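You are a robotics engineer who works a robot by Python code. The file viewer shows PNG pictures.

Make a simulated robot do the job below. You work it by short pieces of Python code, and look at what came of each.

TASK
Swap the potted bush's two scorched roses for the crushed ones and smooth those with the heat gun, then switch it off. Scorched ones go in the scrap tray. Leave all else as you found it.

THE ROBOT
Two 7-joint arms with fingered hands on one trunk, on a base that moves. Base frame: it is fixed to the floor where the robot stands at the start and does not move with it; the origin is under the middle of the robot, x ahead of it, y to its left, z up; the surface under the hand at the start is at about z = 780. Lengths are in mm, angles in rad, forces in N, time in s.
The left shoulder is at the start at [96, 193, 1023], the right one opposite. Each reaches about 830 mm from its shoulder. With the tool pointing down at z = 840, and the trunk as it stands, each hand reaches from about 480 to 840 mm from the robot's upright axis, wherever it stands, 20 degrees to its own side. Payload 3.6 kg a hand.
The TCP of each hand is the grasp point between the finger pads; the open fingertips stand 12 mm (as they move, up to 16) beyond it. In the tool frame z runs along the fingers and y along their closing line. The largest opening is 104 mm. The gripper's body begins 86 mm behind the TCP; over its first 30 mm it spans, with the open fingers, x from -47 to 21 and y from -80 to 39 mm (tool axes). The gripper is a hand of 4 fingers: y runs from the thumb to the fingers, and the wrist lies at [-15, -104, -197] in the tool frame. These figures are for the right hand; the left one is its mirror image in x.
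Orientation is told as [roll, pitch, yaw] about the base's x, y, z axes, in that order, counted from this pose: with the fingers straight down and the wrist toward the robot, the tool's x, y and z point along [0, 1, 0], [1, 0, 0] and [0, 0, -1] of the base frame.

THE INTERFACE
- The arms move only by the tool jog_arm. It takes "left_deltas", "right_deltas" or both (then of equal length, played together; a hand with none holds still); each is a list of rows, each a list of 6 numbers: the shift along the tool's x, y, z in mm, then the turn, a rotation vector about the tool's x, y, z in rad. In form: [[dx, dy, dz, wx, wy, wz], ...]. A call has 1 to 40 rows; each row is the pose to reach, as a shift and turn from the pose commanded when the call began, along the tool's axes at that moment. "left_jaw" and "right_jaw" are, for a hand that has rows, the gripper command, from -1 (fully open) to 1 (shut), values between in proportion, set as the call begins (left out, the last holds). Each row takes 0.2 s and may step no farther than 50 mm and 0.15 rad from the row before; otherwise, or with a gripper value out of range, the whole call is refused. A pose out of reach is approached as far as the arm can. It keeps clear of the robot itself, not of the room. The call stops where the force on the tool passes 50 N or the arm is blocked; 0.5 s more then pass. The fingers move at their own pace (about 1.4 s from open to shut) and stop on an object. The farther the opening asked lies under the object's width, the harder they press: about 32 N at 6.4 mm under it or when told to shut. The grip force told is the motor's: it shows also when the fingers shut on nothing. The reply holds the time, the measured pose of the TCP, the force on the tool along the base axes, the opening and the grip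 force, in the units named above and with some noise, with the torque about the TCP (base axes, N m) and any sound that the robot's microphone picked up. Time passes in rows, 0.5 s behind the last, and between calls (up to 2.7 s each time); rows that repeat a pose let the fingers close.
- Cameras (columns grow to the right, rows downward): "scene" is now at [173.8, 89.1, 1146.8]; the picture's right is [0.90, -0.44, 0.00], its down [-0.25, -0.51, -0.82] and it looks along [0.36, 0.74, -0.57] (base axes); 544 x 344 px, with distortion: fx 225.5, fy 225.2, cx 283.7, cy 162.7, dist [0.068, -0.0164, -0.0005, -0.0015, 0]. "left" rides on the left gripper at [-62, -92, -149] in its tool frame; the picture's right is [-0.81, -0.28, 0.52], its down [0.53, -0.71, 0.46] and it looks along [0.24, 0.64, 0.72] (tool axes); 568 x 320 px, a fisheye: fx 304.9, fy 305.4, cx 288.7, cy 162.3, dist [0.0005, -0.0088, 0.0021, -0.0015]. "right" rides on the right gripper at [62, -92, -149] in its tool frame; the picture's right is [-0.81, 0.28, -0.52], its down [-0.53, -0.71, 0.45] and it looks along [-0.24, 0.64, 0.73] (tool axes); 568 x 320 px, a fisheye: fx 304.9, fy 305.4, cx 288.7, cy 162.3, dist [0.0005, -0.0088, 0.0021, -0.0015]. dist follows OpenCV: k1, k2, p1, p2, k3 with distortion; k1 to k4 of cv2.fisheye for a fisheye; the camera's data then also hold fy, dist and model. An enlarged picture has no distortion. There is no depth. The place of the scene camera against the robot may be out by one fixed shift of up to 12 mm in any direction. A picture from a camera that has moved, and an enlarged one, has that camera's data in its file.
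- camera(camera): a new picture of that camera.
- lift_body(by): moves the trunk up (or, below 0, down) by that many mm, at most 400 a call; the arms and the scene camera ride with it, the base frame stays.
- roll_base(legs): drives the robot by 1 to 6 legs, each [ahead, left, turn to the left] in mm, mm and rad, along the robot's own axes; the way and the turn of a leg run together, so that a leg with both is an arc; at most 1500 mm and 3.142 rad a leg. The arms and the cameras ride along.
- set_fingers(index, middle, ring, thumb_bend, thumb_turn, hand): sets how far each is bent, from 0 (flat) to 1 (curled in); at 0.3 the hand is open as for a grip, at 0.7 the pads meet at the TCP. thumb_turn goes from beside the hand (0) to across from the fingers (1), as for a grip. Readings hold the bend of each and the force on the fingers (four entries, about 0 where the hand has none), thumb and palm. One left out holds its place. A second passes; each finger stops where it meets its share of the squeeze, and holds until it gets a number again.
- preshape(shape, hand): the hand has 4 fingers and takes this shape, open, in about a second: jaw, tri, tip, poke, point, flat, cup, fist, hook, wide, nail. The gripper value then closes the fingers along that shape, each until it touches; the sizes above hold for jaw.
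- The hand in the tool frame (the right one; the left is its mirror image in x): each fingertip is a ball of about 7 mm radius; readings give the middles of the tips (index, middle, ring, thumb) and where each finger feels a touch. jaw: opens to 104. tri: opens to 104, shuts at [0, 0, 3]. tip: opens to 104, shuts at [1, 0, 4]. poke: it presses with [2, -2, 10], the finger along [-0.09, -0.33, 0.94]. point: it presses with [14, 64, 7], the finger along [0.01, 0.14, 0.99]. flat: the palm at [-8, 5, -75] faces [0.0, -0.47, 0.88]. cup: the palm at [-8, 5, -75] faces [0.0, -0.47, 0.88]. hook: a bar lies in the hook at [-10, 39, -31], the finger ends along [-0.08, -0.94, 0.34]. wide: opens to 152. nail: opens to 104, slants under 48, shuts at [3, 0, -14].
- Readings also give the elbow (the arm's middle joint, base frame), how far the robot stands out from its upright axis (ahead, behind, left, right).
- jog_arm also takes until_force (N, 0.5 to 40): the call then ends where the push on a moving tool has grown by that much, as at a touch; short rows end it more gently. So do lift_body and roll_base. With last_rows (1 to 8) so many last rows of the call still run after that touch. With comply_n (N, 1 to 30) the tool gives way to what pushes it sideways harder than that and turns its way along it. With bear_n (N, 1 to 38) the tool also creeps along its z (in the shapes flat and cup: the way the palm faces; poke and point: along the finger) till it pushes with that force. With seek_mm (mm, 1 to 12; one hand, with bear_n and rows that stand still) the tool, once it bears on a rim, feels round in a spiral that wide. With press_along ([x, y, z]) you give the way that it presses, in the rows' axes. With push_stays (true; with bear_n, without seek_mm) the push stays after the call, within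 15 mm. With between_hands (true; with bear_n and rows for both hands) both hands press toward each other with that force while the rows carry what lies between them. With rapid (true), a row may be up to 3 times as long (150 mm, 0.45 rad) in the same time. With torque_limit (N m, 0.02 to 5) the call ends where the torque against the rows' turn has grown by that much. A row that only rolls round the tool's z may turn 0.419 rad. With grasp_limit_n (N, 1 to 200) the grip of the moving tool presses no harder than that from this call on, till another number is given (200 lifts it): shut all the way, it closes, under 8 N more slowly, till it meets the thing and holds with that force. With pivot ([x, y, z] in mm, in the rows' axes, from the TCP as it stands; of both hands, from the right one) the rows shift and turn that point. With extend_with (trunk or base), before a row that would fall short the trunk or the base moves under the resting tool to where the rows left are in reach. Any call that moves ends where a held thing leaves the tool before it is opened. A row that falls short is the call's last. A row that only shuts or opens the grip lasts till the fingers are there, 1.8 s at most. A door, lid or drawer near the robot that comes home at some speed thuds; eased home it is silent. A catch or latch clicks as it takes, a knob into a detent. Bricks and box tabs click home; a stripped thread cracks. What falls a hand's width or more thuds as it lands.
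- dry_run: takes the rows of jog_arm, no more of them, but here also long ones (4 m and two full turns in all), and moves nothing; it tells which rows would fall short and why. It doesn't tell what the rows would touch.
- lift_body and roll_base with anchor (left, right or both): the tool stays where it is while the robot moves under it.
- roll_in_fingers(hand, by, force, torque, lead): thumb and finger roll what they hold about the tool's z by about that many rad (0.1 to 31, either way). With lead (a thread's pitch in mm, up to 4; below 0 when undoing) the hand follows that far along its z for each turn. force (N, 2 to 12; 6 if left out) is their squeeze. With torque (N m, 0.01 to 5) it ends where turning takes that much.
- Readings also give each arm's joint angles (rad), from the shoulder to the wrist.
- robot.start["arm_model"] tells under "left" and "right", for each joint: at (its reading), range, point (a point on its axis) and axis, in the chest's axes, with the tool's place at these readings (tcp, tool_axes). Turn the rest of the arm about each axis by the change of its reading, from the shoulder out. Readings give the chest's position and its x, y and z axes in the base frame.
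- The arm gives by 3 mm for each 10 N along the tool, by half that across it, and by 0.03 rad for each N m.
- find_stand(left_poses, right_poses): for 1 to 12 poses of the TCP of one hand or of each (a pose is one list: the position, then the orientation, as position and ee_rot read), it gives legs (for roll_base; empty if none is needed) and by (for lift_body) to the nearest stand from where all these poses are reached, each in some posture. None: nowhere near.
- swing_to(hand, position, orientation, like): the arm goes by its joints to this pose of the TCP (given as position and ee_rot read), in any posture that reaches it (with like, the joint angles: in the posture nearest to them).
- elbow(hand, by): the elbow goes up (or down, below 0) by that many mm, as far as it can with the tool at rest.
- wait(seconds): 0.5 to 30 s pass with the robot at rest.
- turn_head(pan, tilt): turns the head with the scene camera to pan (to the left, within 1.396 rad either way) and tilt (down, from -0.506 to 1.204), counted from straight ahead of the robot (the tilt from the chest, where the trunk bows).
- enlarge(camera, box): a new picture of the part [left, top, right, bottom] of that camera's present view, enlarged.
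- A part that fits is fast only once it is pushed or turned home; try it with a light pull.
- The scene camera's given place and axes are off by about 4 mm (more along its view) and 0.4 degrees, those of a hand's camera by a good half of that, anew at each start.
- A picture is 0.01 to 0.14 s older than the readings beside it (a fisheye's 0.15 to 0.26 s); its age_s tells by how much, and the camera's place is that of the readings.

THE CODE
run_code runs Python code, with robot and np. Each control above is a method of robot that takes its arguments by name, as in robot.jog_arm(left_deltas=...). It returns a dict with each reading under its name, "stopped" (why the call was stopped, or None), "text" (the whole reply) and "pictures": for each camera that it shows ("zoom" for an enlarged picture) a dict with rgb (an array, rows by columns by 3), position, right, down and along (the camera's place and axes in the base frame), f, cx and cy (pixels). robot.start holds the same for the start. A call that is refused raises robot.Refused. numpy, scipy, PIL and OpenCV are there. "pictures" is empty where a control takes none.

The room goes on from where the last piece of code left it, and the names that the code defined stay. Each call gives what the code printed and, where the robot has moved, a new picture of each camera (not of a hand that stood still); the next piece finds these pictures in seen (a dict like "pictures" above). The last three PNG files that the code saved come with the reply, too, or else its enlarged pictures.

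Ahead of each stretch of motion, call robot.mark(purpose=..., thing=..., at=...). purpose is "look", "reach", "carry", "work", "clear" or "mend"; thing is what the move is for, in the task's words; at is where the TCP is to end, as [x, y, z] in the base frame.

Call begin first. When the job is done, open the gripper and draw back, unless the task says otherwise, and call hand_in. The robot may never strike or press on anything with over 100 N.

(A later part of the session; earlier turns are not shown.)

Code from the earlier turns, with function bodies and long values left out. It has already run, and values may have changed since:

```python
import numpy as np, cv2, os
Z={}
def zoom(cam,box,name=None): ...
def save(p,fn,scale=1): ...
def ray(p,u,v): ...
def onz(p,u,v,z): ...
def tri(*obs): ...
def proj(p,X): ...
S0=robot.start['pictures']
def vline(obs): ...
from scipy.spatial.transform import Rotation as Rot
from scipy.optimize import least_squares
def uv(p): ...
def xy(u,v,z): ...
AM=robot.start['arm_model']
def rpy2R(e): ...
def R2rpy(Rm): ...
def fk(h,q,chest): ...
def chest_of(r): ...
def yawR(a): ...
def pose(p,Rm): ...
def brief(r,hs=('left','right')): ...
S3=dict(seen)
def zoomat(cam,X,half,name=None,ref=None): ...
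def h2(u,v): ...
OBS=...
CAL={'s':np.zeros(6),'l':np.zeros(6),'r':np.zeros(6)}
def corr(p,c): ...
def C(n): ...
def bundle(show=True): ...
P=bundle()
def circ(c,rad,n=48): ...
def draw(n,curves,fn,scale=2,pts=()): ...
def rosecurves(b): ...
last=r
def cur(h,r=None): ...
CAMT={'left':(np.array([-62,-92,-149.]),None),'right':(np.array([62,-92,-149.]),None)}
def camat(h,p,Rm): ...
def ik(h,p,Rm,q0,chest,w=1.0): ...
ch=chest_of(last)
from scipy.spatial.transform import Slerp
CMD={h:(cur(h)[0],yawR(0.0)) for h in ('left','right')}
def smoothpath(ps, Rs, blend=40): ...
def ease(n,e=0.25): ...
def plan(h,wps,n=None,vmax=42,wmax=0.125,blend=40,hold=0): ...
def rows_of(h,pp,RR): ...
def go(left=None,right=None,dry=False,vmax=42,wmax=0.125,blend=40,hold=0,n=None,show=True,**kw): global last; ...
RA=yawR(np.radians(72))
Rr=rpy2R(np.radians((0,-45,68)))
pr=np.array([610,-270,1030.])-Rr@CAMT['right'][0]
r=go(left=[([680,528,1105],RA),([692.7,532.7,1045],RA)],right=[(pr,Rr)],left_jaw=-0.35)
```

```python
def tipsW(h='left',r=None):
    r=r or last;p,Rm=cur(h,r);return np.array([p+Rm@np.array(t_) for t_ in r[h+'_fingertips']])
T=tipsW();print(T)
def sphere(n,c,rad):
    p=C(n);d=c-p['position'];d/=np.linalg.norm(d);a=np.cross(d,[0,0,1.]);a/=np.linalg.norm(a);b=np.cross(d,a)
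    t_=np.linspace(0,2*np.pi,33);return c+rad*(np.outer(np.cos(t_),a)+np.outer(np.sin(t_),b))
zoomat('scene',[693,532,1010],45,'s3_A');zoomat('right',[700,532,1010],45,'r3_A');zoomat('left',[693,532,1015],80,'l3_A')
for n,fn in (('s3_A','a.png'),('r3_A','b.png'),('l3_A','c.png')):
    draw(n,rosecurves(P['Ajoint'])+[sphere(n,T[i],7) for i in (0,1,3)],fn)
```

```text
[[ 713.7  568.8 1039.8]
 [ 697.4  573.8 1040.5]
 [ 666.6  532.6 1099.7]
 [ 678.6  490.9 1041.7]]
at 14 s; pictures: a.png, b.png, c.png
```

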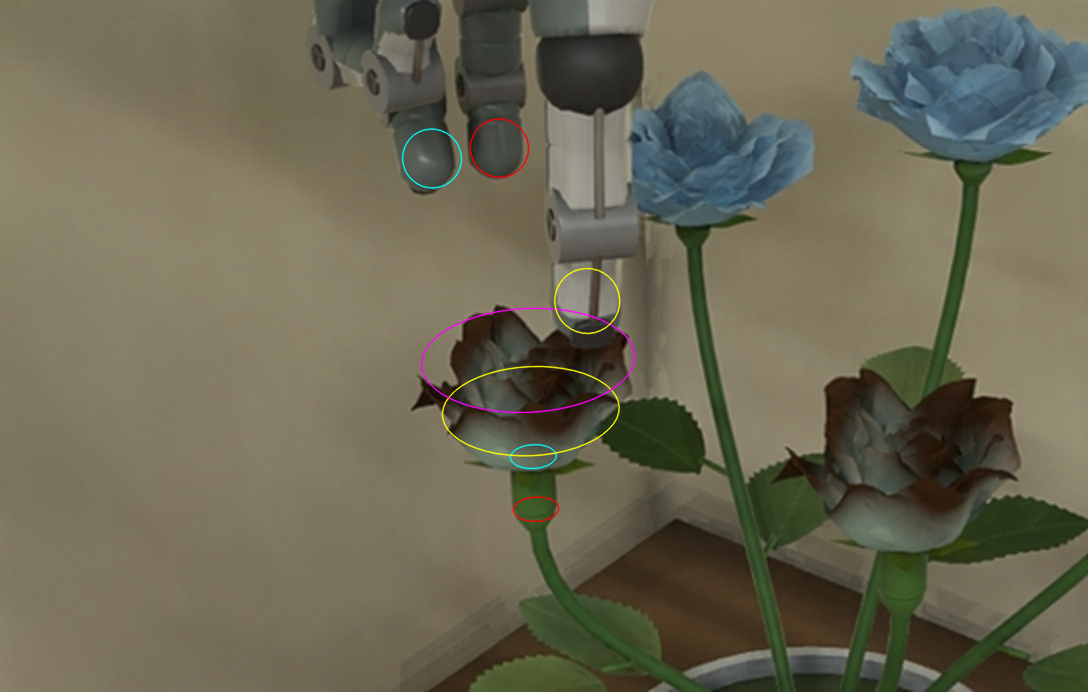

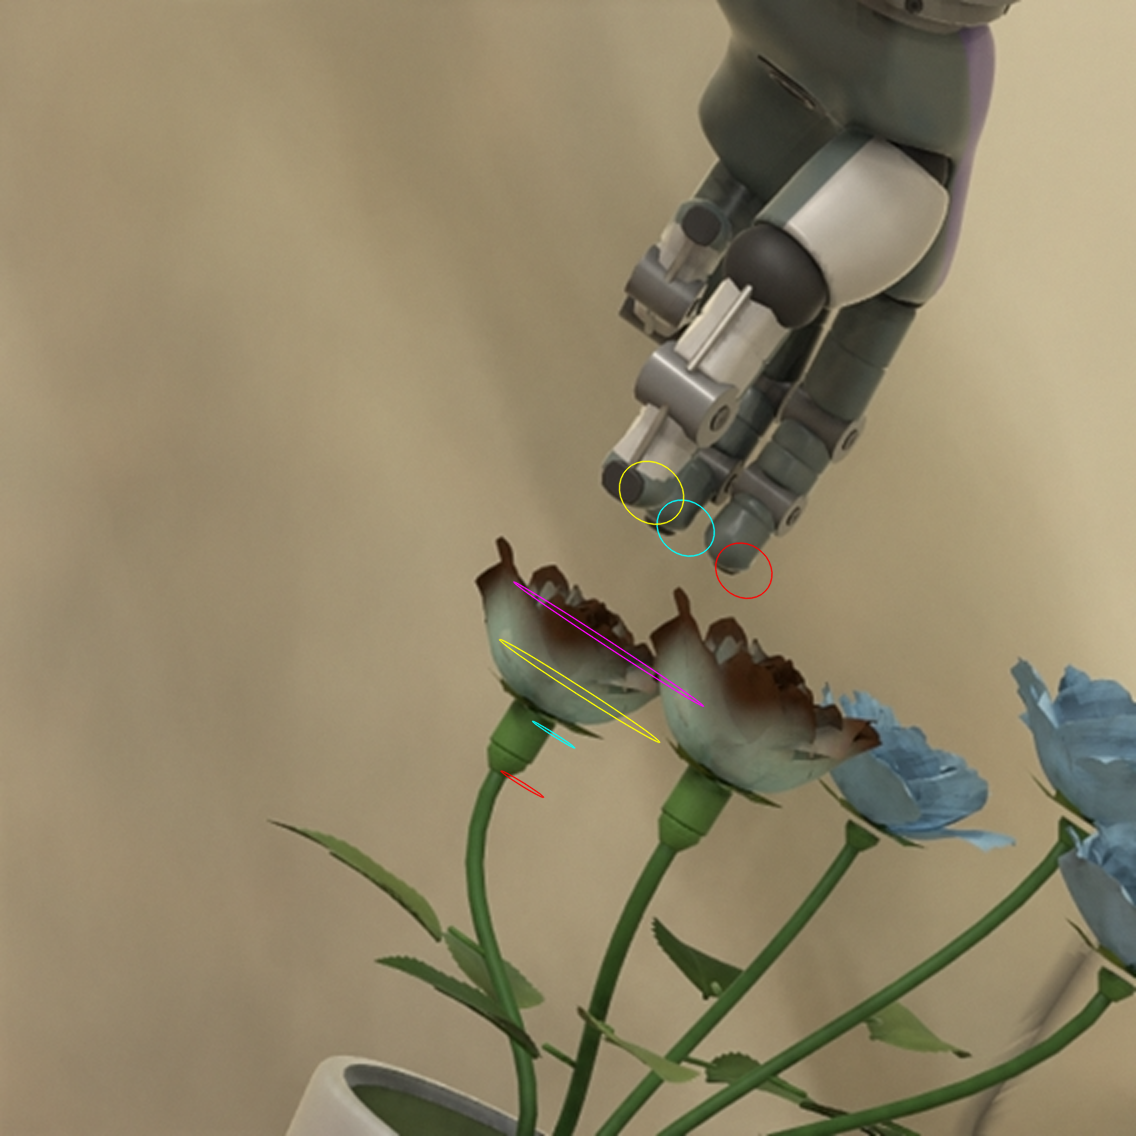

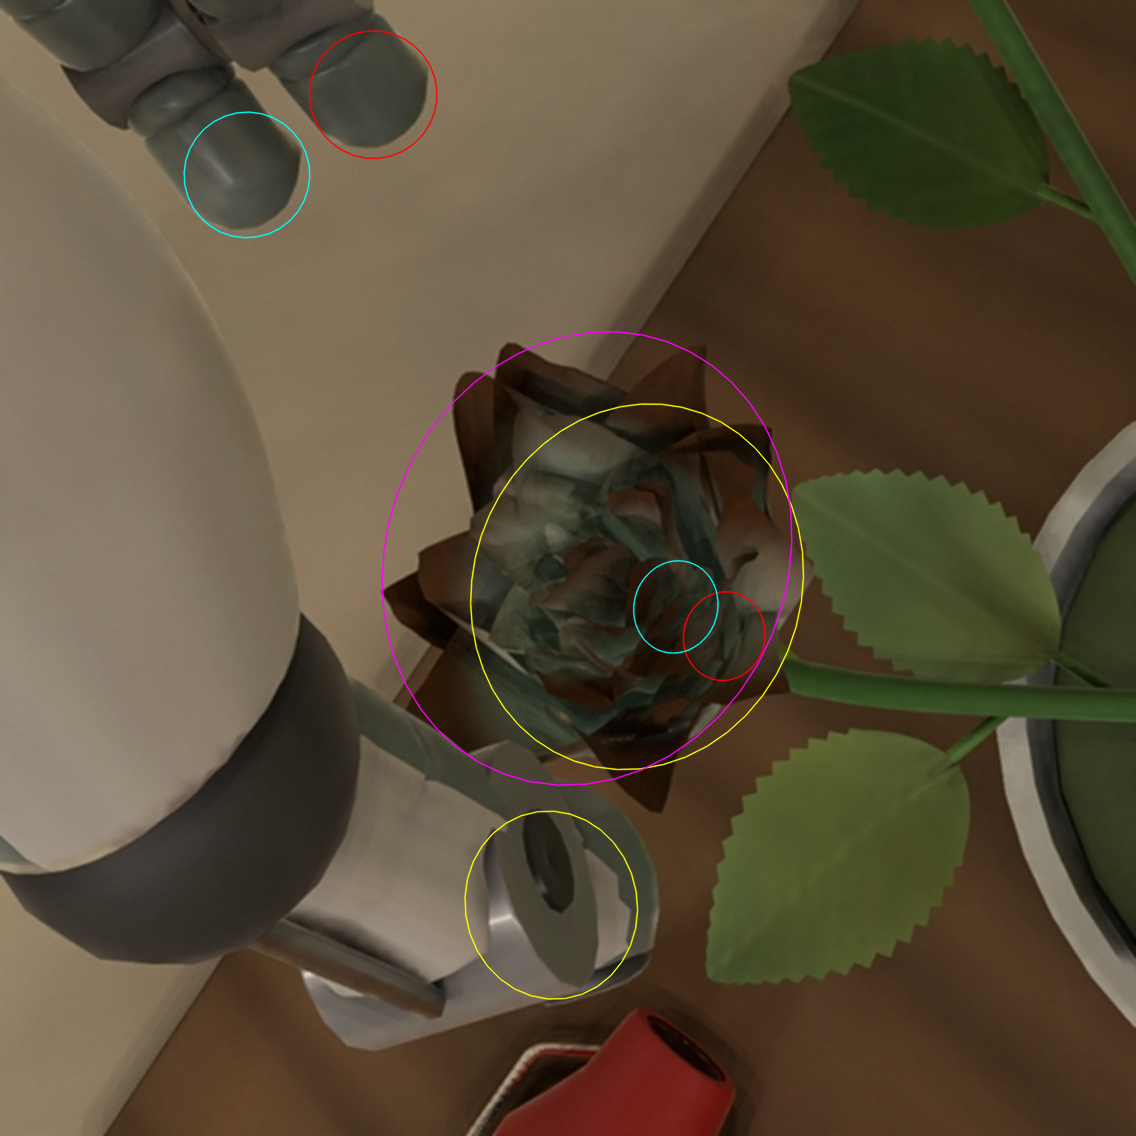

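```python
OBS['Ajoint']+=[('r3_A',h2(510,757)),('s3_A',h2(534,507))]
OBS['Bjoint']+=[('r3_A',h2(683,828)),('s3_A',h2(902,588))]
OBS['Atip']+=[('s3_A',h2(412,408))]
OBS['Btip']+=[('s3_A',h2(773,478))]
P=bundle()
print(T[0],tri((C('s3_A'),*h2(497,148)),(C('r3_A'),*h2(735,548)),(C('l3_A'),*h2(368,90))))
print(T[1],tri((C('s3_A'),*h2(424,163)),(C('l3_A'),*h2(243,170))))
```

```text
pegdisc [866.9 164.9 788.9] [0.2, 0.2, 0.5, 0.3]
pegtip [866.3 165.1 797.3] [0.2, 0.3, 0.5, 0.3]
r1a [876.6 168.6 821.3] [0.3, 0.1, 0.3]
r2a [845.4 107.8 807.9] [0.1, 0.1, 0.1, 0.1]
r2b [874.   61.9 824.4] [0.3, 0.9, 0.9, 0.3]
r2c [859.9  58.6 825.3] [0.1, 0.1, 0.2, 0.3]
Atip [671.4 554.8 989.7] [0.6, 0.9, 1.1, 0.6, 0.6]
Btip [ 697.3  454.6 1005.1] [0.5, 0.8, 0.6, 0.3, 0.1]
swO [398.9 511.  827.9] [0.0, 0.0]
swI [410.  513.2 831.2] [0.1, 0.1]
Ajoint [688.1 530.8 965. ] [0.3, 0.9, 0.5, 0.5, 0.3]
Bjoint [714.7 431.  979.9] [0.2, 0.8, 0.6, 0.2, 0.3]
hip1 [886.5 143.5 786.1] [0.3, 0.2, 0.4]
hip2 [863.3  86.  787.3] [0.2, 0.3, 0.3]
c1 [891.  143.6 817.8] [0.2, 1.0, 0.9]
c2 [865.5  86.2 825.6] [0.3, 1.1, 1.4]
{'s': array([-1.8,  1.4,  0.9, -1.6,  1.9,  3.4]), 'l': array([ 1.3, -0.1, -1.7,  0.7, -0.1, -1.5]), 'r': array([-0. ,  0.1, -4.2, -1.1,  0.1,  0.6])}
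[ 713.7  568.8 1039.8] (array([ 711.4,  568.5, 1040.9]), [1.2, 1.8, 2.7])
[ 697.4  573.8 1040.5] (array([ 696.2,  578.2, 1036.8]), [1.3, 1.3])
at 14 s; pictures: none, as the robot has not moved
```

```python
OBS['lf1']=[('l3_A',h2(710,981)),('l2_scor',h2(632,1113)),('s2_scor',h2(289,591))]
OBS['lf2']=[('l3_A',h2(792,487)),('l2_scor',h2(315,981)),('s2_scor',h2(360,458)),('l_bush',(292,400))]
OBS['lf3']=[('l3_A',h2(790,78)),('l2_scor',h2(1,822)),('l_bush',(208,367))]
KNOWN=[(T[0],'s3_A',h2(497,148)),(T[0],'r3_A',h2(735,548)),(T[0],'l3_A',h2(369,91)),(T[1],'s3_A',h2(424,162)),(T[1],'l3_A',h2(243,171))]
def bundle(show=True):
    names=list(OBS)
    X0=np.array([tri(*[(C(n),*px) for n,px in OBS[k]])[0] for k in names])
    sig=np.r_[[6,6,7,5,5,5],[1.5,1.5,2,3,3,3],[1.5,1.5,2,3,3,3]]
    def res(x):
        cal={'s':x[0:6],'l':x[6:12],'r':x[12:18]};X=x[18:].reshape(-1,3);out=[x[:18]/sig]
        cams={}
        def e(n,Xk,px,s_):
            if n not in cams: cams[n]=corr(Z[n],cal[n[0]])
            p=cams[n];d=np.linalg.norm(Xk-p['position'])
            return (proj(p,Xk)-px)/p['f']*d/s_
        for k,Xk in zip(names,X):
            for n,px in OBS[k]: out.append(e(n,Xk,px,0.9))
        for Xk,n,px in KNOWN: out.append(e(n,Xk,px,1.0))
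        return np.concatenate(out)
    s_=least_squares(res,np.r_[CAL['s'],CAL['l'],CAL['r'],X0.ravel()],loss='soft_l1')
    x=s_.x;CAL.update({'s':x[0:6],'l':x[6:12],'r':x[12:18]})
    P={}
    for k in names:
        P[k],e=tri(*[(C(n),*px) for n,px in OBS[k]])
        if show: print(k,P[k],e)
    print(CAL);return P
P=bundle()
for n,fn in (('s3_A','a.png'),('r3_A','b.png'),('l3_A','c.png')):
    draw(n,rosecurves(P['Ajoint'])+[sphere(n,T[i],7) for i in (0,1,3)],fn,scale=1.5)
```

```text
pegdisc [869.  163.5 786.6] [0.4, 0.5, 0.6, 0.5]
pegtip [868.4 163.7 795. ] [0.4, 0.6, 0.7, 0.4]
r1a [878.6 167.1 819.2] [0.6, 0.2, 0.4]
r2a [847.2 106.3 805.7] [0.2, 0.2, 0.1, 0.2]
r2b [875.8  60.3 822.4] [0.2, 0.8, 0.8, 0.4]
r2c [861.7  57.1 823.3] [0.1, 0.2, 0.2, 0.5]
Atip [674.4 554.7 988.7] [0.5, 0.3, 1.0, 0.7, 0.4]
Btip [ 699.7  454.3 1004.3] [0.4, 0.3, 0.3, 0.5, 0.3]
swO [401.1 511.2 827.2] [0.1, 0.1]
swI [412.3 513.4 830.5] [0.0, 0.0]
Ajoint [690.8 530.2 964.2] [0.4, 1.2, 0.8, 0.7, 0.4]
Bjoint [716.9 430.4 979.3] [0.2, 1.1, 0.7, 0.5, 0.4]
hip1 [888.9 142.  783.7] [0.3, 0.2, 0.3]
hip2 [865.2  84.5 785.2] [0.2, 0.2, 0.3]
c1 [893.  142.1 815.8] [0.3, 1.3, 1.0]
c2 [867.3  84.6 823.6] [0.3, 1.0, 1.4]
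lf1 [654.1 518.7 921. ] [0.4, 0.3, 0.1]
lf2 [709.7 563.6 912.3] [0.5, 0.2, 0.8, 0.5]
lf3 [756.6 600.  938. ] [0.3, 0.3, 0.4]
{'s': array([-2.9,  0.1,  2.6, -3.4,  7.2,  6.3]), 'l': array([ 0.4, -0.4,  0.3,  2.6,  1.8,  0.7]), 'r': array([ 0.3, -0.7, -1.5, -3.2,  0.9, -0.3])}
at 14 s; pictures: a.png, b.png, c.png
```

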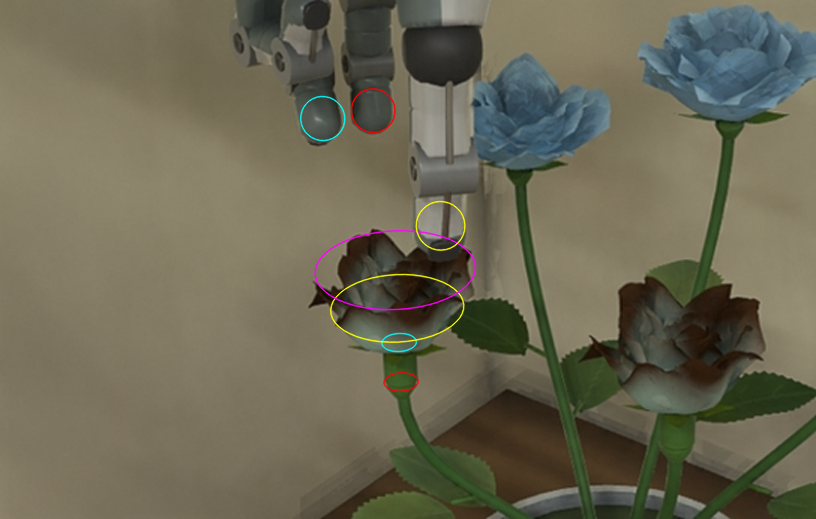

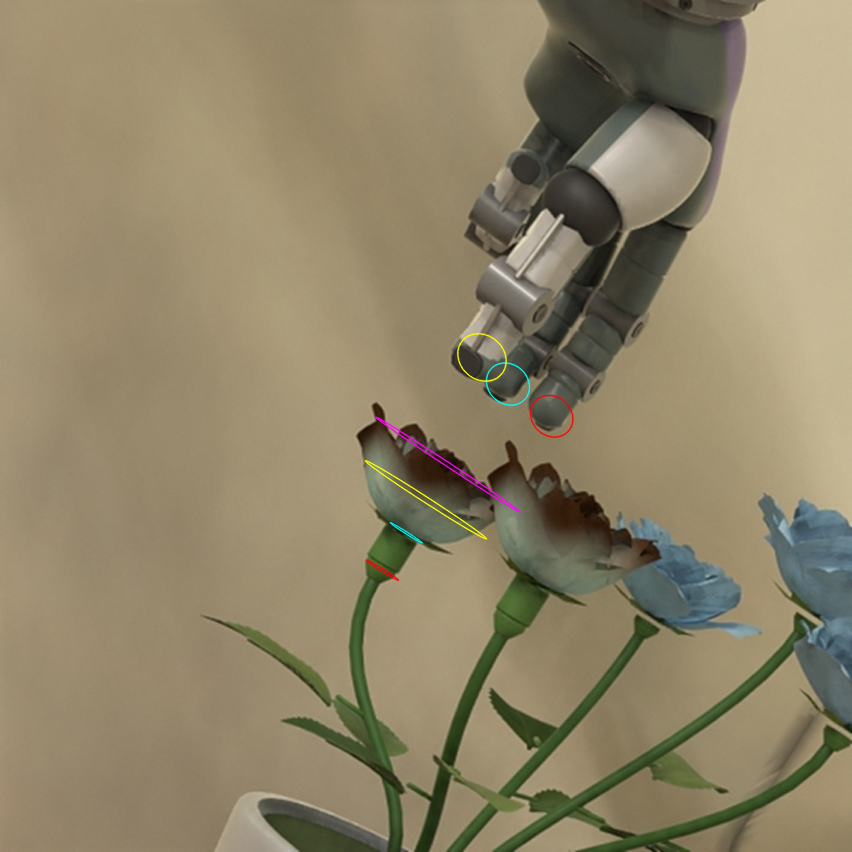

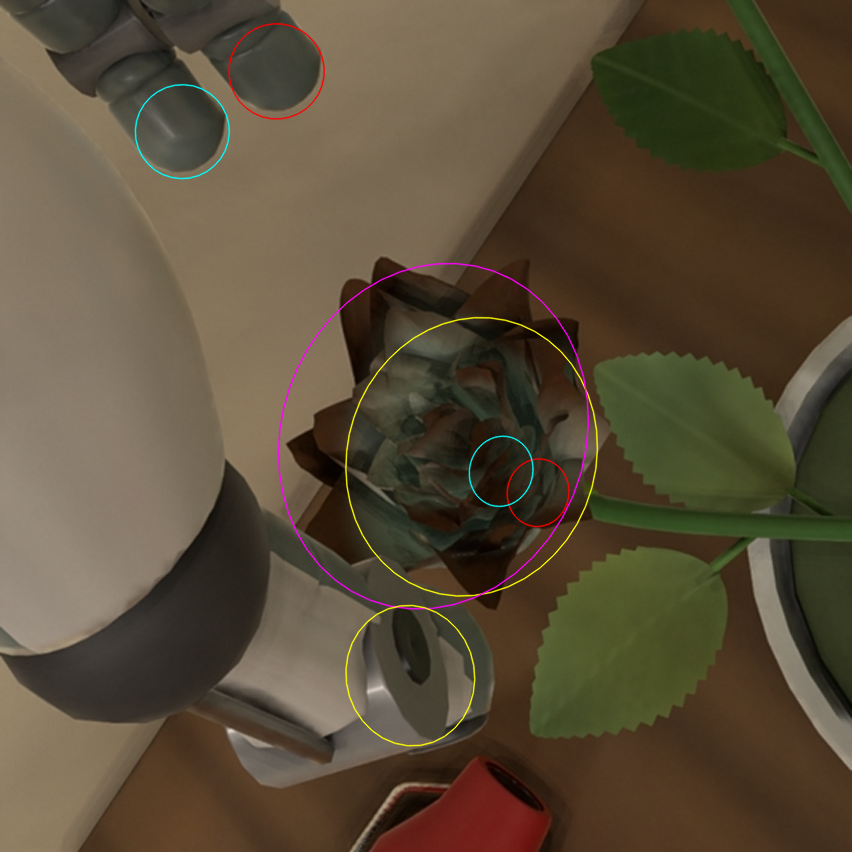

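```python
robot.mark(purpose='reach',thing='scorched rose',at=[691,531,995])
r=go(left=[([691,531.7,996],None)],vmax=16)
r=go(left=[([691,531.7,996],None)],n=3,left_jaw=1.0,grasp_limit_n=10)
print(r['text'][:1200])
```

```text
t 15.6 stopped None
left pos [691.3, 530.9, 994.7] rot [0.003, -0.001, 1.256] F [-0.2, -0.5, -0.2] M [0.03, 0.03, -0.02] open 69.4 grip 0.1
   q [-0.29, 1.91, 0.53, 1.66, 1.14, -1.34, 1.69] elbow [365.5, 480.4, 1260.7] uv [ 456.   395.5 1260.7]
  >> left joints allow a turn about the tool's z of: [2.443, -1.571]
t 18.3 stopped None
left pos [691.0, 530.8, 994.3] rot [0.003, -0.003, 1.256] F [0.7, -0.2, 0.8] M [0.13, -0.02, -0.02] open 38.9 grip 6.9
   q [-0.28, 1.91, 0.53, 1.66, 1.13, -1.34, 1.69] elbow [365.5, 480.4, 1260.7] uv [ 456.   395.5 1260.7]
  >> left joints allow a turn about the tool's z of: [2.443, -1.571]
time_s: 18.3
left_position: [691.0, 530.8, 994.3]
left_ee_rot: [0.003, -0.003, 1.256]
left_force: [0.7, -0.2, 0.8]
left_mean force: [0.02, 0.19, 0.06]
left_moment: [0.13, -0.02, -0.02]
left_opening: 38.9
left_grasp_force: 6.9
left_shape: tri
left_bend: [0.58, 0.55, 1.0, 0.53, 1.0]
left_finger forces: [3.3, 4.2, 0.1, 0.0, 6.8, 0.1]
left_fingertips: [[-9.4, 23.6, 4.2], [9.0, 26.4, 3.3], [24.9, -4.8, -64.5], [-0.7, -29.2, 2.8]]
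left_touch: [[-7.1, 18.7, 2.6], [8.5, 22.0, 2.5], -, [0.1, -27.9, -11.4]]
left_joint angles: [-0.284, 1.911, 0.531, 1.663, 1.134, -1.34, 1.691]
left_elbow: [365.5, 480.4, 1260.7]
right_position: [727.3, -135.3, 990.0]
right_ee_rot: [0.0, -0.787, 1.186]
right_force: [0.1, -0.4, 0.1]
right_mean force: [0.12, -0.05, 0.11]
right_moment: [0.04, 0.0, 0.0]
right_opening: 103.7
right_grasp_force: 0.0
right_shape: jaw
right_bend: [0.3, 0.3, 0.3, 0.3, 0.97]
right_finger forces: [0.1, 0.1, 0.0, 0.0, 0.1, 0.0]
right_fingertips: [[5.9, 57.7, 3.4], [-11.7, 58.8, 3.6], [-27.7, 58.5, -1.1], [-0.1, -59.1, 1.5]]
right_joint angles: [2.192, 1.073, -2.232, 1.698, -2.639, -0.674, -2.258]
right_elbow: [439.1, -455.1, 1197.9]
left joints allow a turn about the tool's z of: [2.443, -1
at 18 s; pictures: scene, left
```

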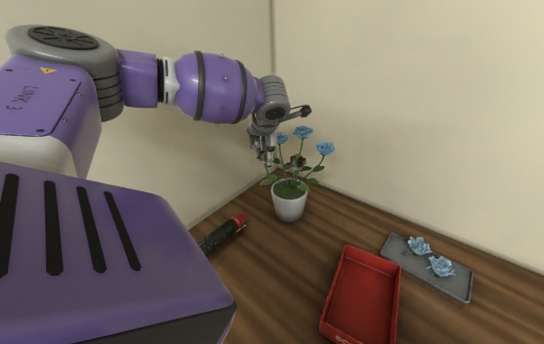

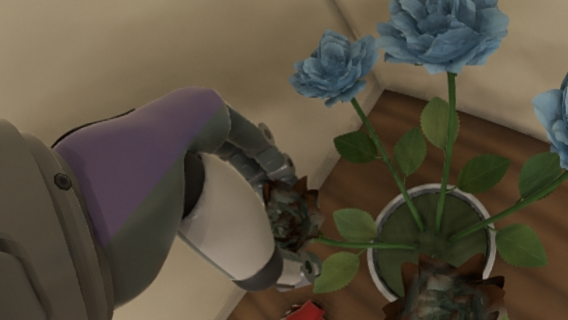

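```python
T=tipsW()
zoomat('scene',[693,532,980],45,'s4_A');zoomat('right',[700,532,980],45,'r4_A');zoomat('left',[693,532,990],80,'l4_A')
for n,fn in (('s4_A','a.png'),('r4_A','b.png'),('l4_A','c.png')):
    draw(n,[circ(P['Ajoint'],5.5)],fn,scale=1.5)
```

```text
at 18 s; pictures: a.png, b.png, c.png
```

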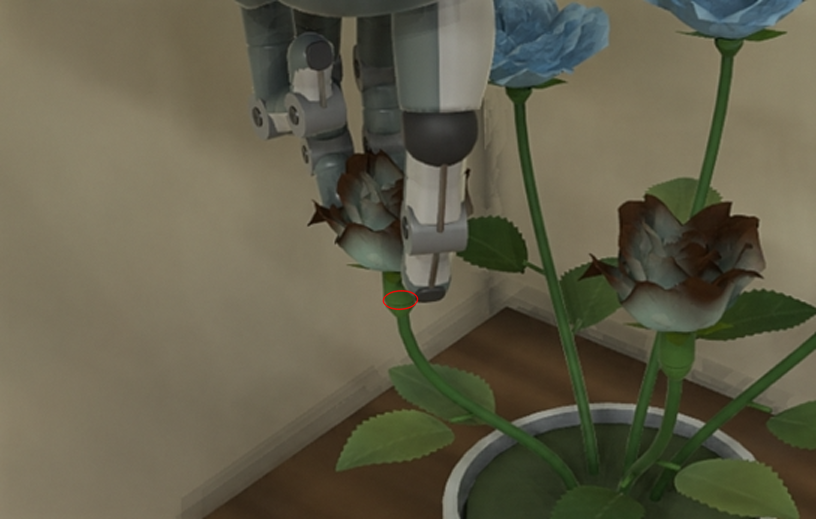

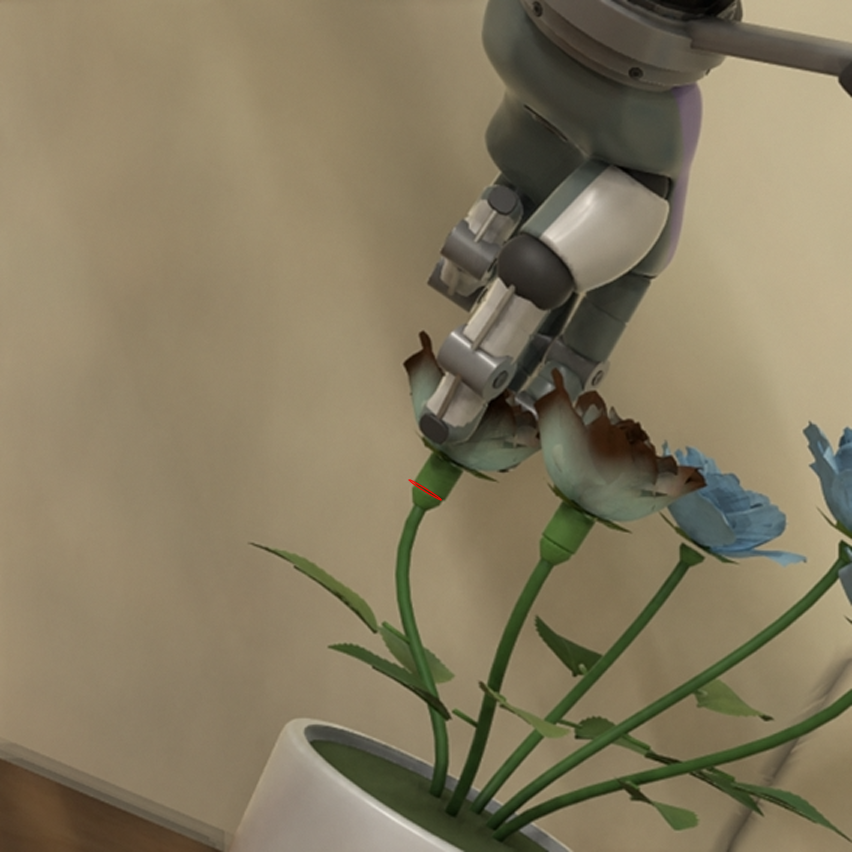

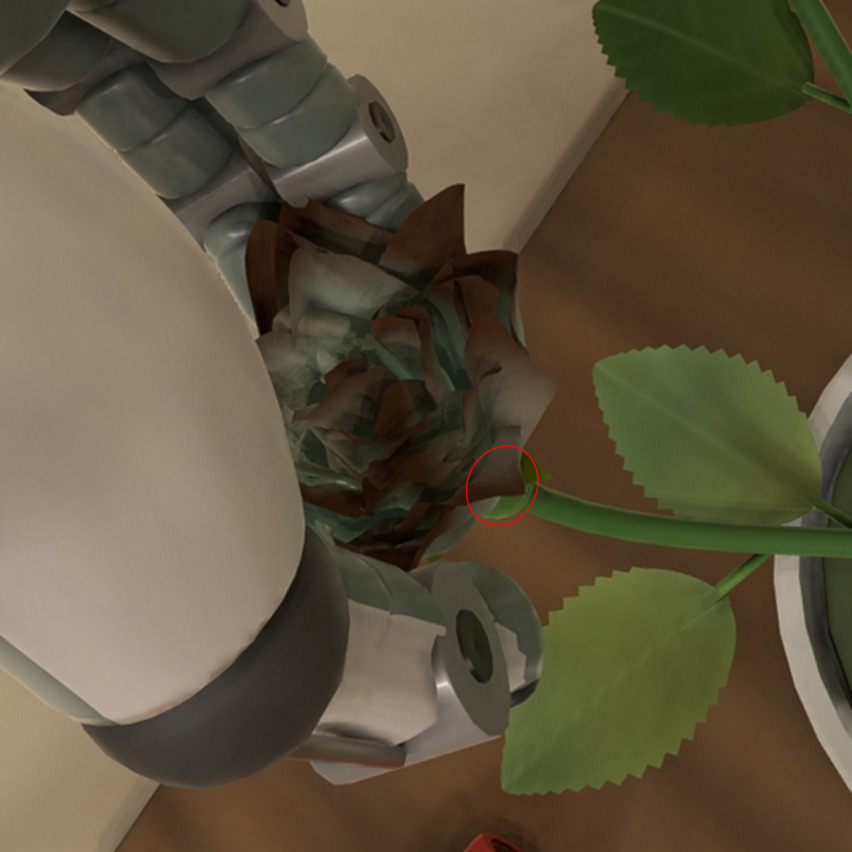

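```python
def hand(r,h='left'):
    for k in ('mean force','finger forces','fingertips','touch'):
        if h+'_'+k in r: print('  ',k,r[h+'_'+k])
robot.mark(purpose='work',thing='scorched rose',at=[691,531,1010])
p=CMD['left'][0]
r=go(left=[(p+[0,0,5],None)],n=5,hold=3,left_jaw=1.0,grasp_limit_n=18,until_force=9);hand(r)
zoomat('right',[720,500,900],70,'r5');draw('r5',[circ(P['Ajoint'],5.5),circ(P['Bjoint'],5.5)],'a.png')
zoomat('right',[700,532,980],45,'r5_A');draw('r5_A',[circ(P['Ajoint'],5.5),circ(P['Bjoint'],5.5)],'b.png',1.5)
```

```text
t 20.7 stopped None
left pos [690.4, 531.8, 1000.7] rot [0.003, -0.003, 1.256] F [0.1, 1.4, 1.5] M [0.01, 0.0, 0.0] open 34.8 grip 12.6
   q [-0.27, 1.91, 0.53, 1.66, 1.14, -1.35, 1.68] elbow [362.1, 483.2, 1261.7] uv [ 453.3  398.9 1261.7]
  >> left joints allow a turn about the tool's z of: [2.443, -1.571]
  >> heard: pop
   mean force [0.35, 0.52, 0.46]
   finger forces [4.4, 6.8, 0.1, 0.0, 10.5, 0.1]
   fingertips [[-9.1, 20.3, 4.2], [8.8, 24.8, 3.6], [25.2, -4.4, -65.0], [-0.1, -24.1, 1.6]]
   touch [[-7.0, 16.1, 1.3], [8.8, 21.0, 0.0], None, [2.1, -27.8, -17.0]]
at 21 s; pictures: scene, left, a.png, b.png
```

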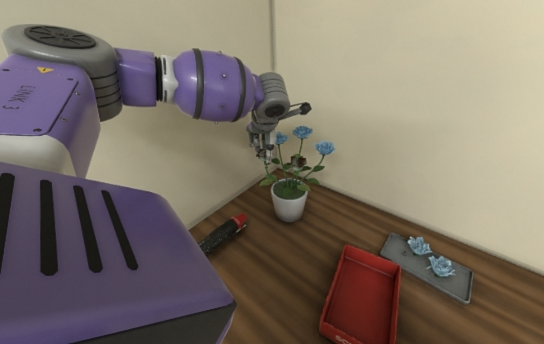

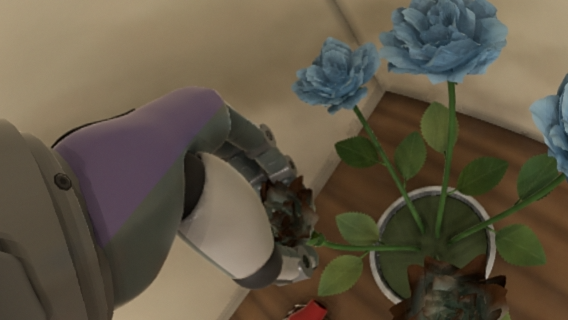

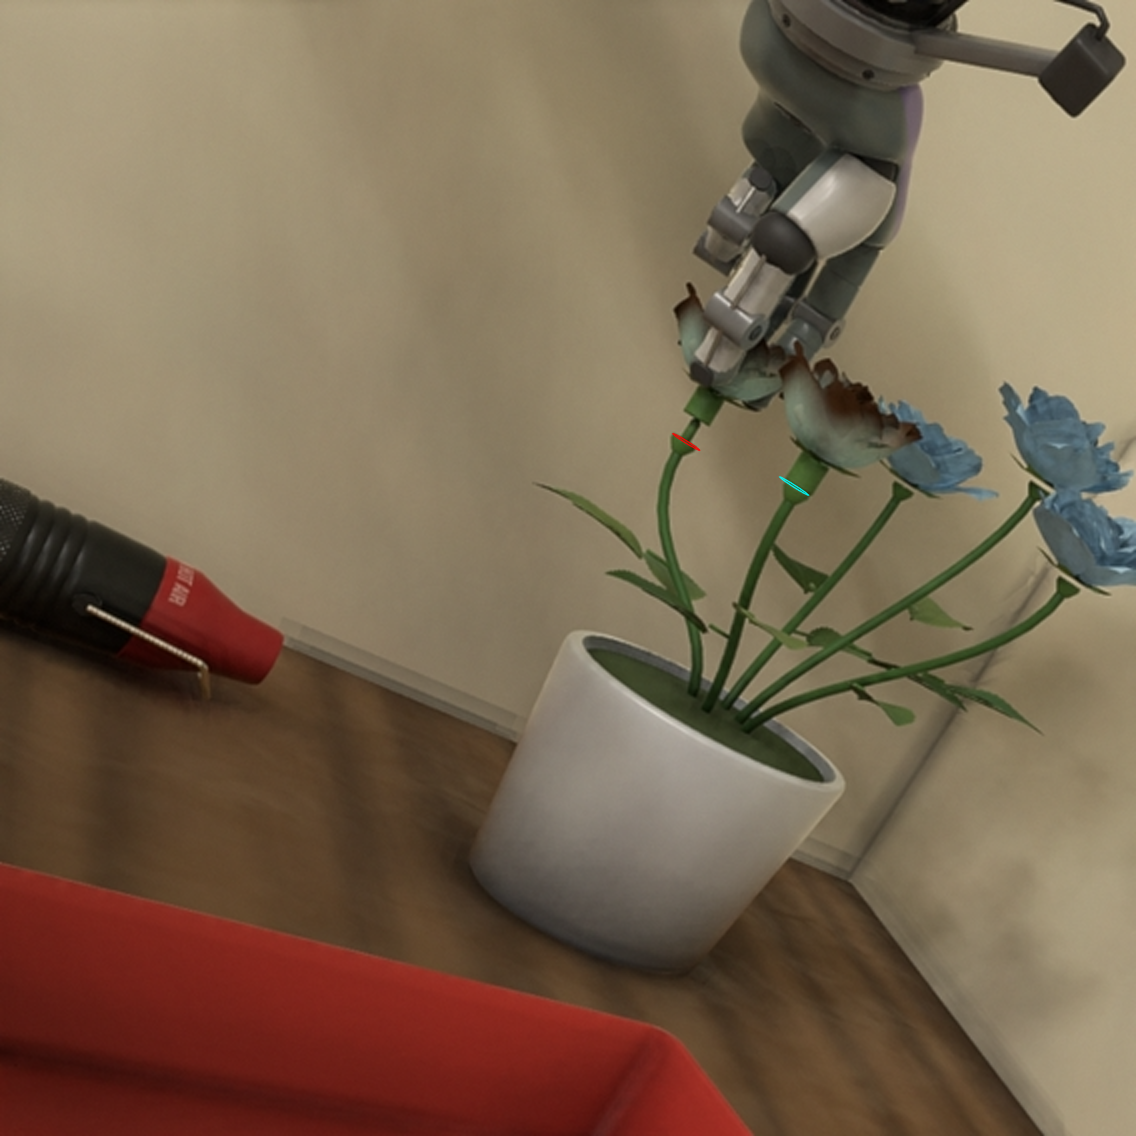

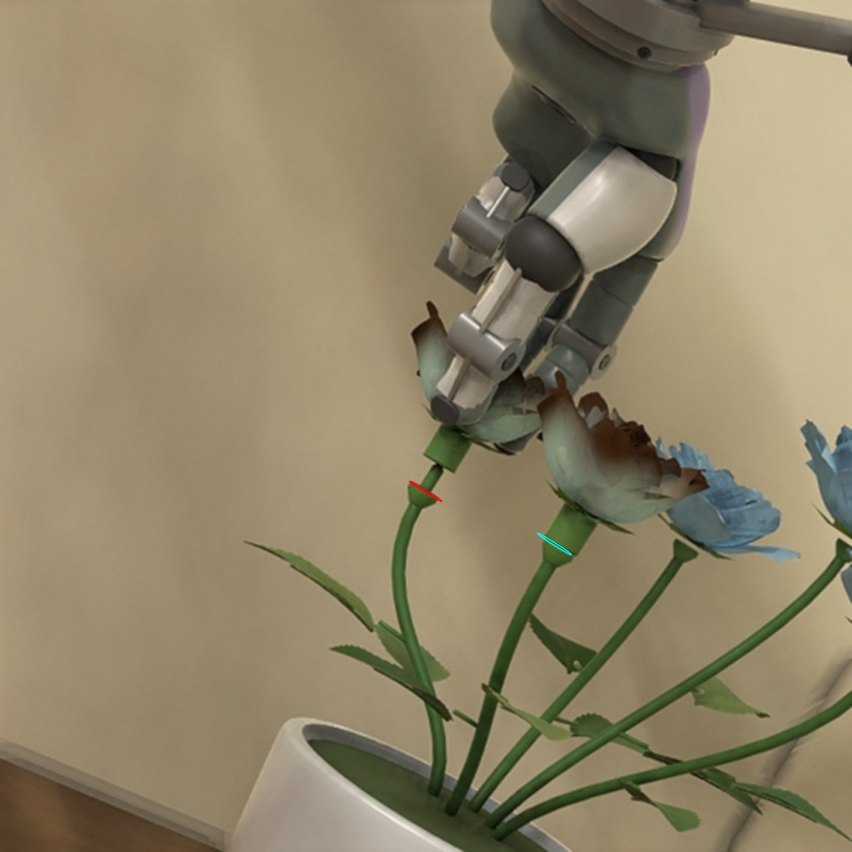

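```python
zoomat('scene',[691,531,975],20,'s5_A');zoomat('right',[691,531,975],20,'r5_A2');zoomat('left',[693,532,990],80,'l5_A')
print(Z['s5_A']['f'],Z['r5_A2']['f'])
save(Z['s5_A'],'a.png',1.5);save(Z['r5_A2'],'b.png',1.5);save(Z['l5_A'],'c.png',1.5)
Z['s_full3']=S3['scene'];Z['l_full3']=S3['left'];Z['r_full3']=S3['right']
for nm,o in {'BL':[('s_full3',(347,244)),('l_full3',(476,89)),('r_full3',(81,168))],'BR':[('s_full3',(401,265)),('r_full3',(155,184))],'FL':[('s_full3',(320,322)),('r_full3',(55,292)),('l_full3',(445,131))],'FR':[('r_full3',(141,310)),('l_full3',(557,130))]}.items():
    print(nm,tri(*[(C(n),*px) for n,px in o]),[onz(C(n),*px,830) for n,px in o])
```

```text
3075.2 2118.9
BL (array([686.8, 220.7, 943.5]), [27.7, 16.8, 12.7]) [array([741.2, 263.1, 830. ]), array([781. , 149.6, 830. ]), array([739.4, 263. , 830. ])]
BR (array([791.9, 148.3, 823.7]), [0.8, 0.8]) [array([786.5, 146.6, 830. ]), array([789. , 148.5, 830. ])]
FL (array([599.6, 221.5, 880.5]), [69.6, 51.6, 118.7]) [array([553.3, 195. , 830. ]), array([561.2, 193.8, 830. ]), array([741.3, 264.6, 830. ])]
FR (array([606.3,  74.7, 818.9]), [0.5, 0.5]) [array([606.2,  75.7, 830. ]), array([602.3,  81.7, 830. ])]
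at 21 s; pictures: a.png, b.png, c.png
```

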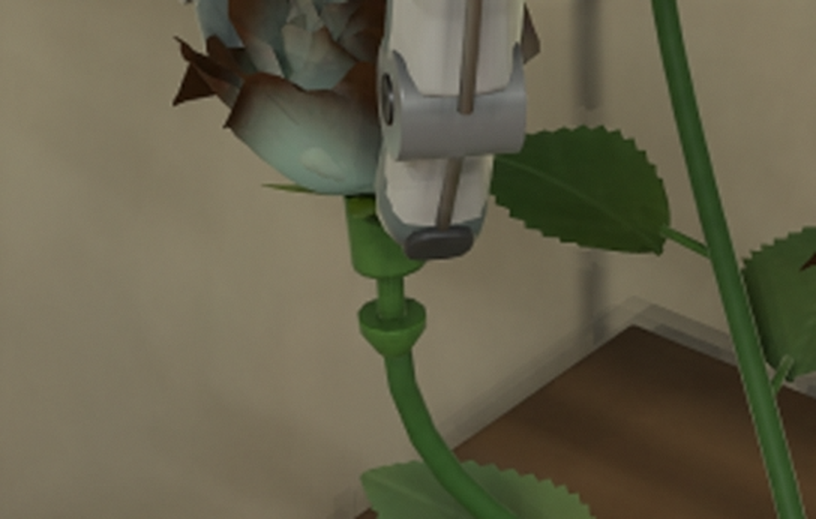

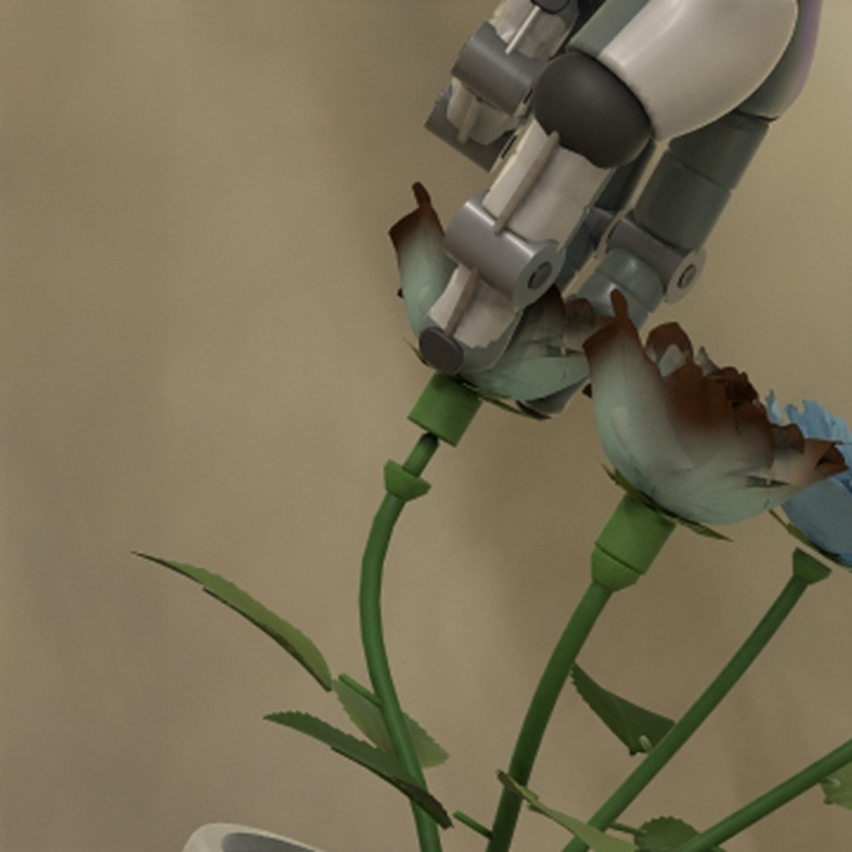

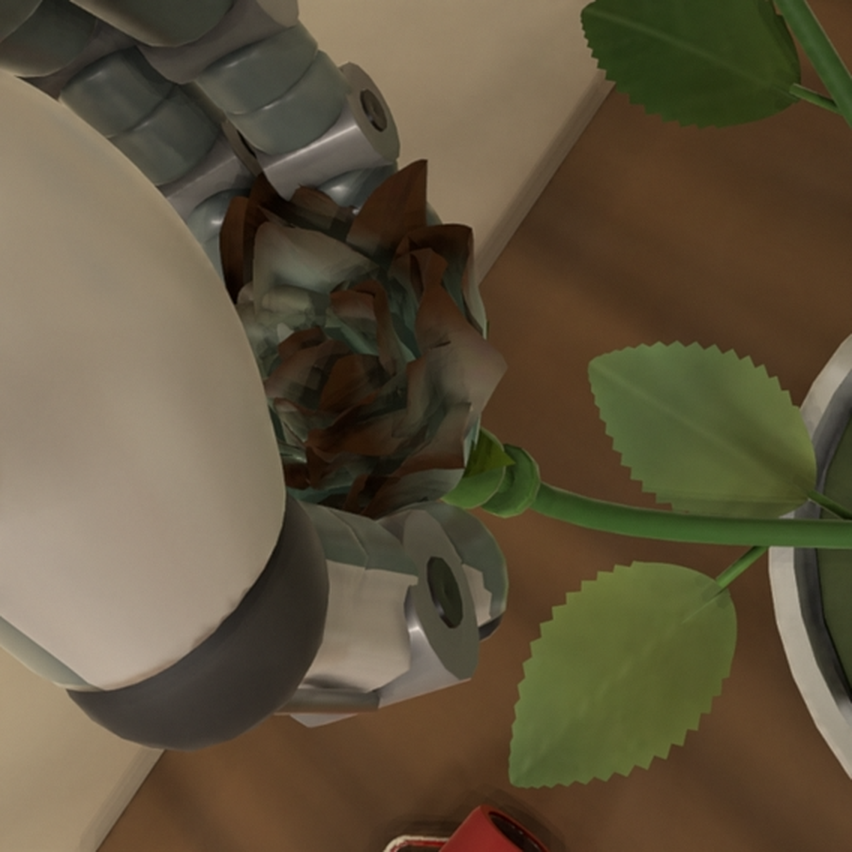

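```python
RS=yawR(np.radians(21))
robot.mark(purpose='carry',thing='scorched rose',at=[708,184,813])
p=CMD['left'][0]
wp=[(p+[0,0,45],RA),([630,470,1060],yawR(np.radians(60))),([660,280,970],yawR(np.radians(30))),([708,184,890],RS),([708,184,813],RS)]
d=go(left=wp,dry=True,vmax=45)
if 'every row is in reach' in d['text']:
    r=go(left=wp,vmax=45);hand(r)
```

```text
16 rows; every row is in reach
left fingertips at the last pose, as now bent (base frame): [[729.0, 182.0, 808.0], [727.0, 201.0, 808.0], [695.0, 206.0, 877.0], [685.0, 175.0, 810.0]]
t 24.3 stopped None
left pos [706.6, 183.1, 812.1] rot [0.002, 0.003, 0.368] F [-0.1, -0.2, 0.7] M [-0.02, -0.02, 0.01] open 35.3 grip 12.1
   q [-0.94, 2.51, 0.74, 1.98, 0.65, -1.1, 2.16] elbow [530.9, 359.2, 1201.4] uv [ 593.1  243.  1201.4]
  >> left joints allow a turn about the tool's z of: [2.443, -0.524]
   finger forces [4.7, 7.2, 0.0, 0.0, 10.2, 0.0]
   fingertips [[-8.3, 19.3, 2.6], [9.1, 24.2, 4.7], [24.8, -4.4, -66.2], [-0.6, -24.8, 1.6]]
   touch [[-5.6, 16.2, 0.5], [8.0, 20.7, 0.9], None, [1.7, -28.1, -18.1]]
at 24 s; pictures: scene, left
```

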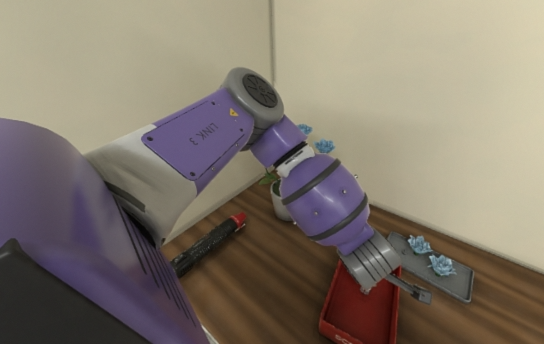

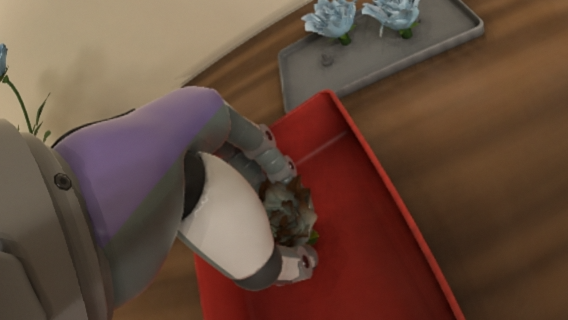

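```python
zoom('left',[290,0,440,75],'l6_cr');save(Z['l6_cr'],'a.png',2)
zoomat('right',[875,115,805],35,'r6_cr');save(Z['r6_cr'],'b.png',1.5)
robot.mark(purpose='clear',thing='scorched rose',at=[708,184,813])
r=go(left=[(CMD['left'][0],None)],n=1,left_jaw=-0.35);hand(r)
```

```text
t 25.9 stopped None
left pos [706.5, 183.0, 812.1] rot [0.0, 0.001, 0.368] F [-1.7, 0.1, 0.0] M [0.01, -0.03, 0.01] open 67.7 grip 0.0
   q [-0.94, 2.51, 0.74, 1.98, 0.65, -1.1, 2.16] elbow [530.9, 359.2, 1201.4] uv [ 593.1  243.  1201.4]
  >> left joints allow a turn about the tool's z of: [2.443, -0.524]
   mean force [-0.23, 0.03, -0.05]
   finger forces [0.0, 0.5, 0.0, 0.0, 0.0, 0.0]
   fingertips [[-9.3, 41.8, 3.7], [9.8, 42.2, 4.4], [24.9, -7.3, -55.5], [-0.3, -43.3, 2.9]]
   touch [None, [8.8, 63.7, -18.6], None, None]
at 26 s; pictures: scene, left, a.png, b.png
```

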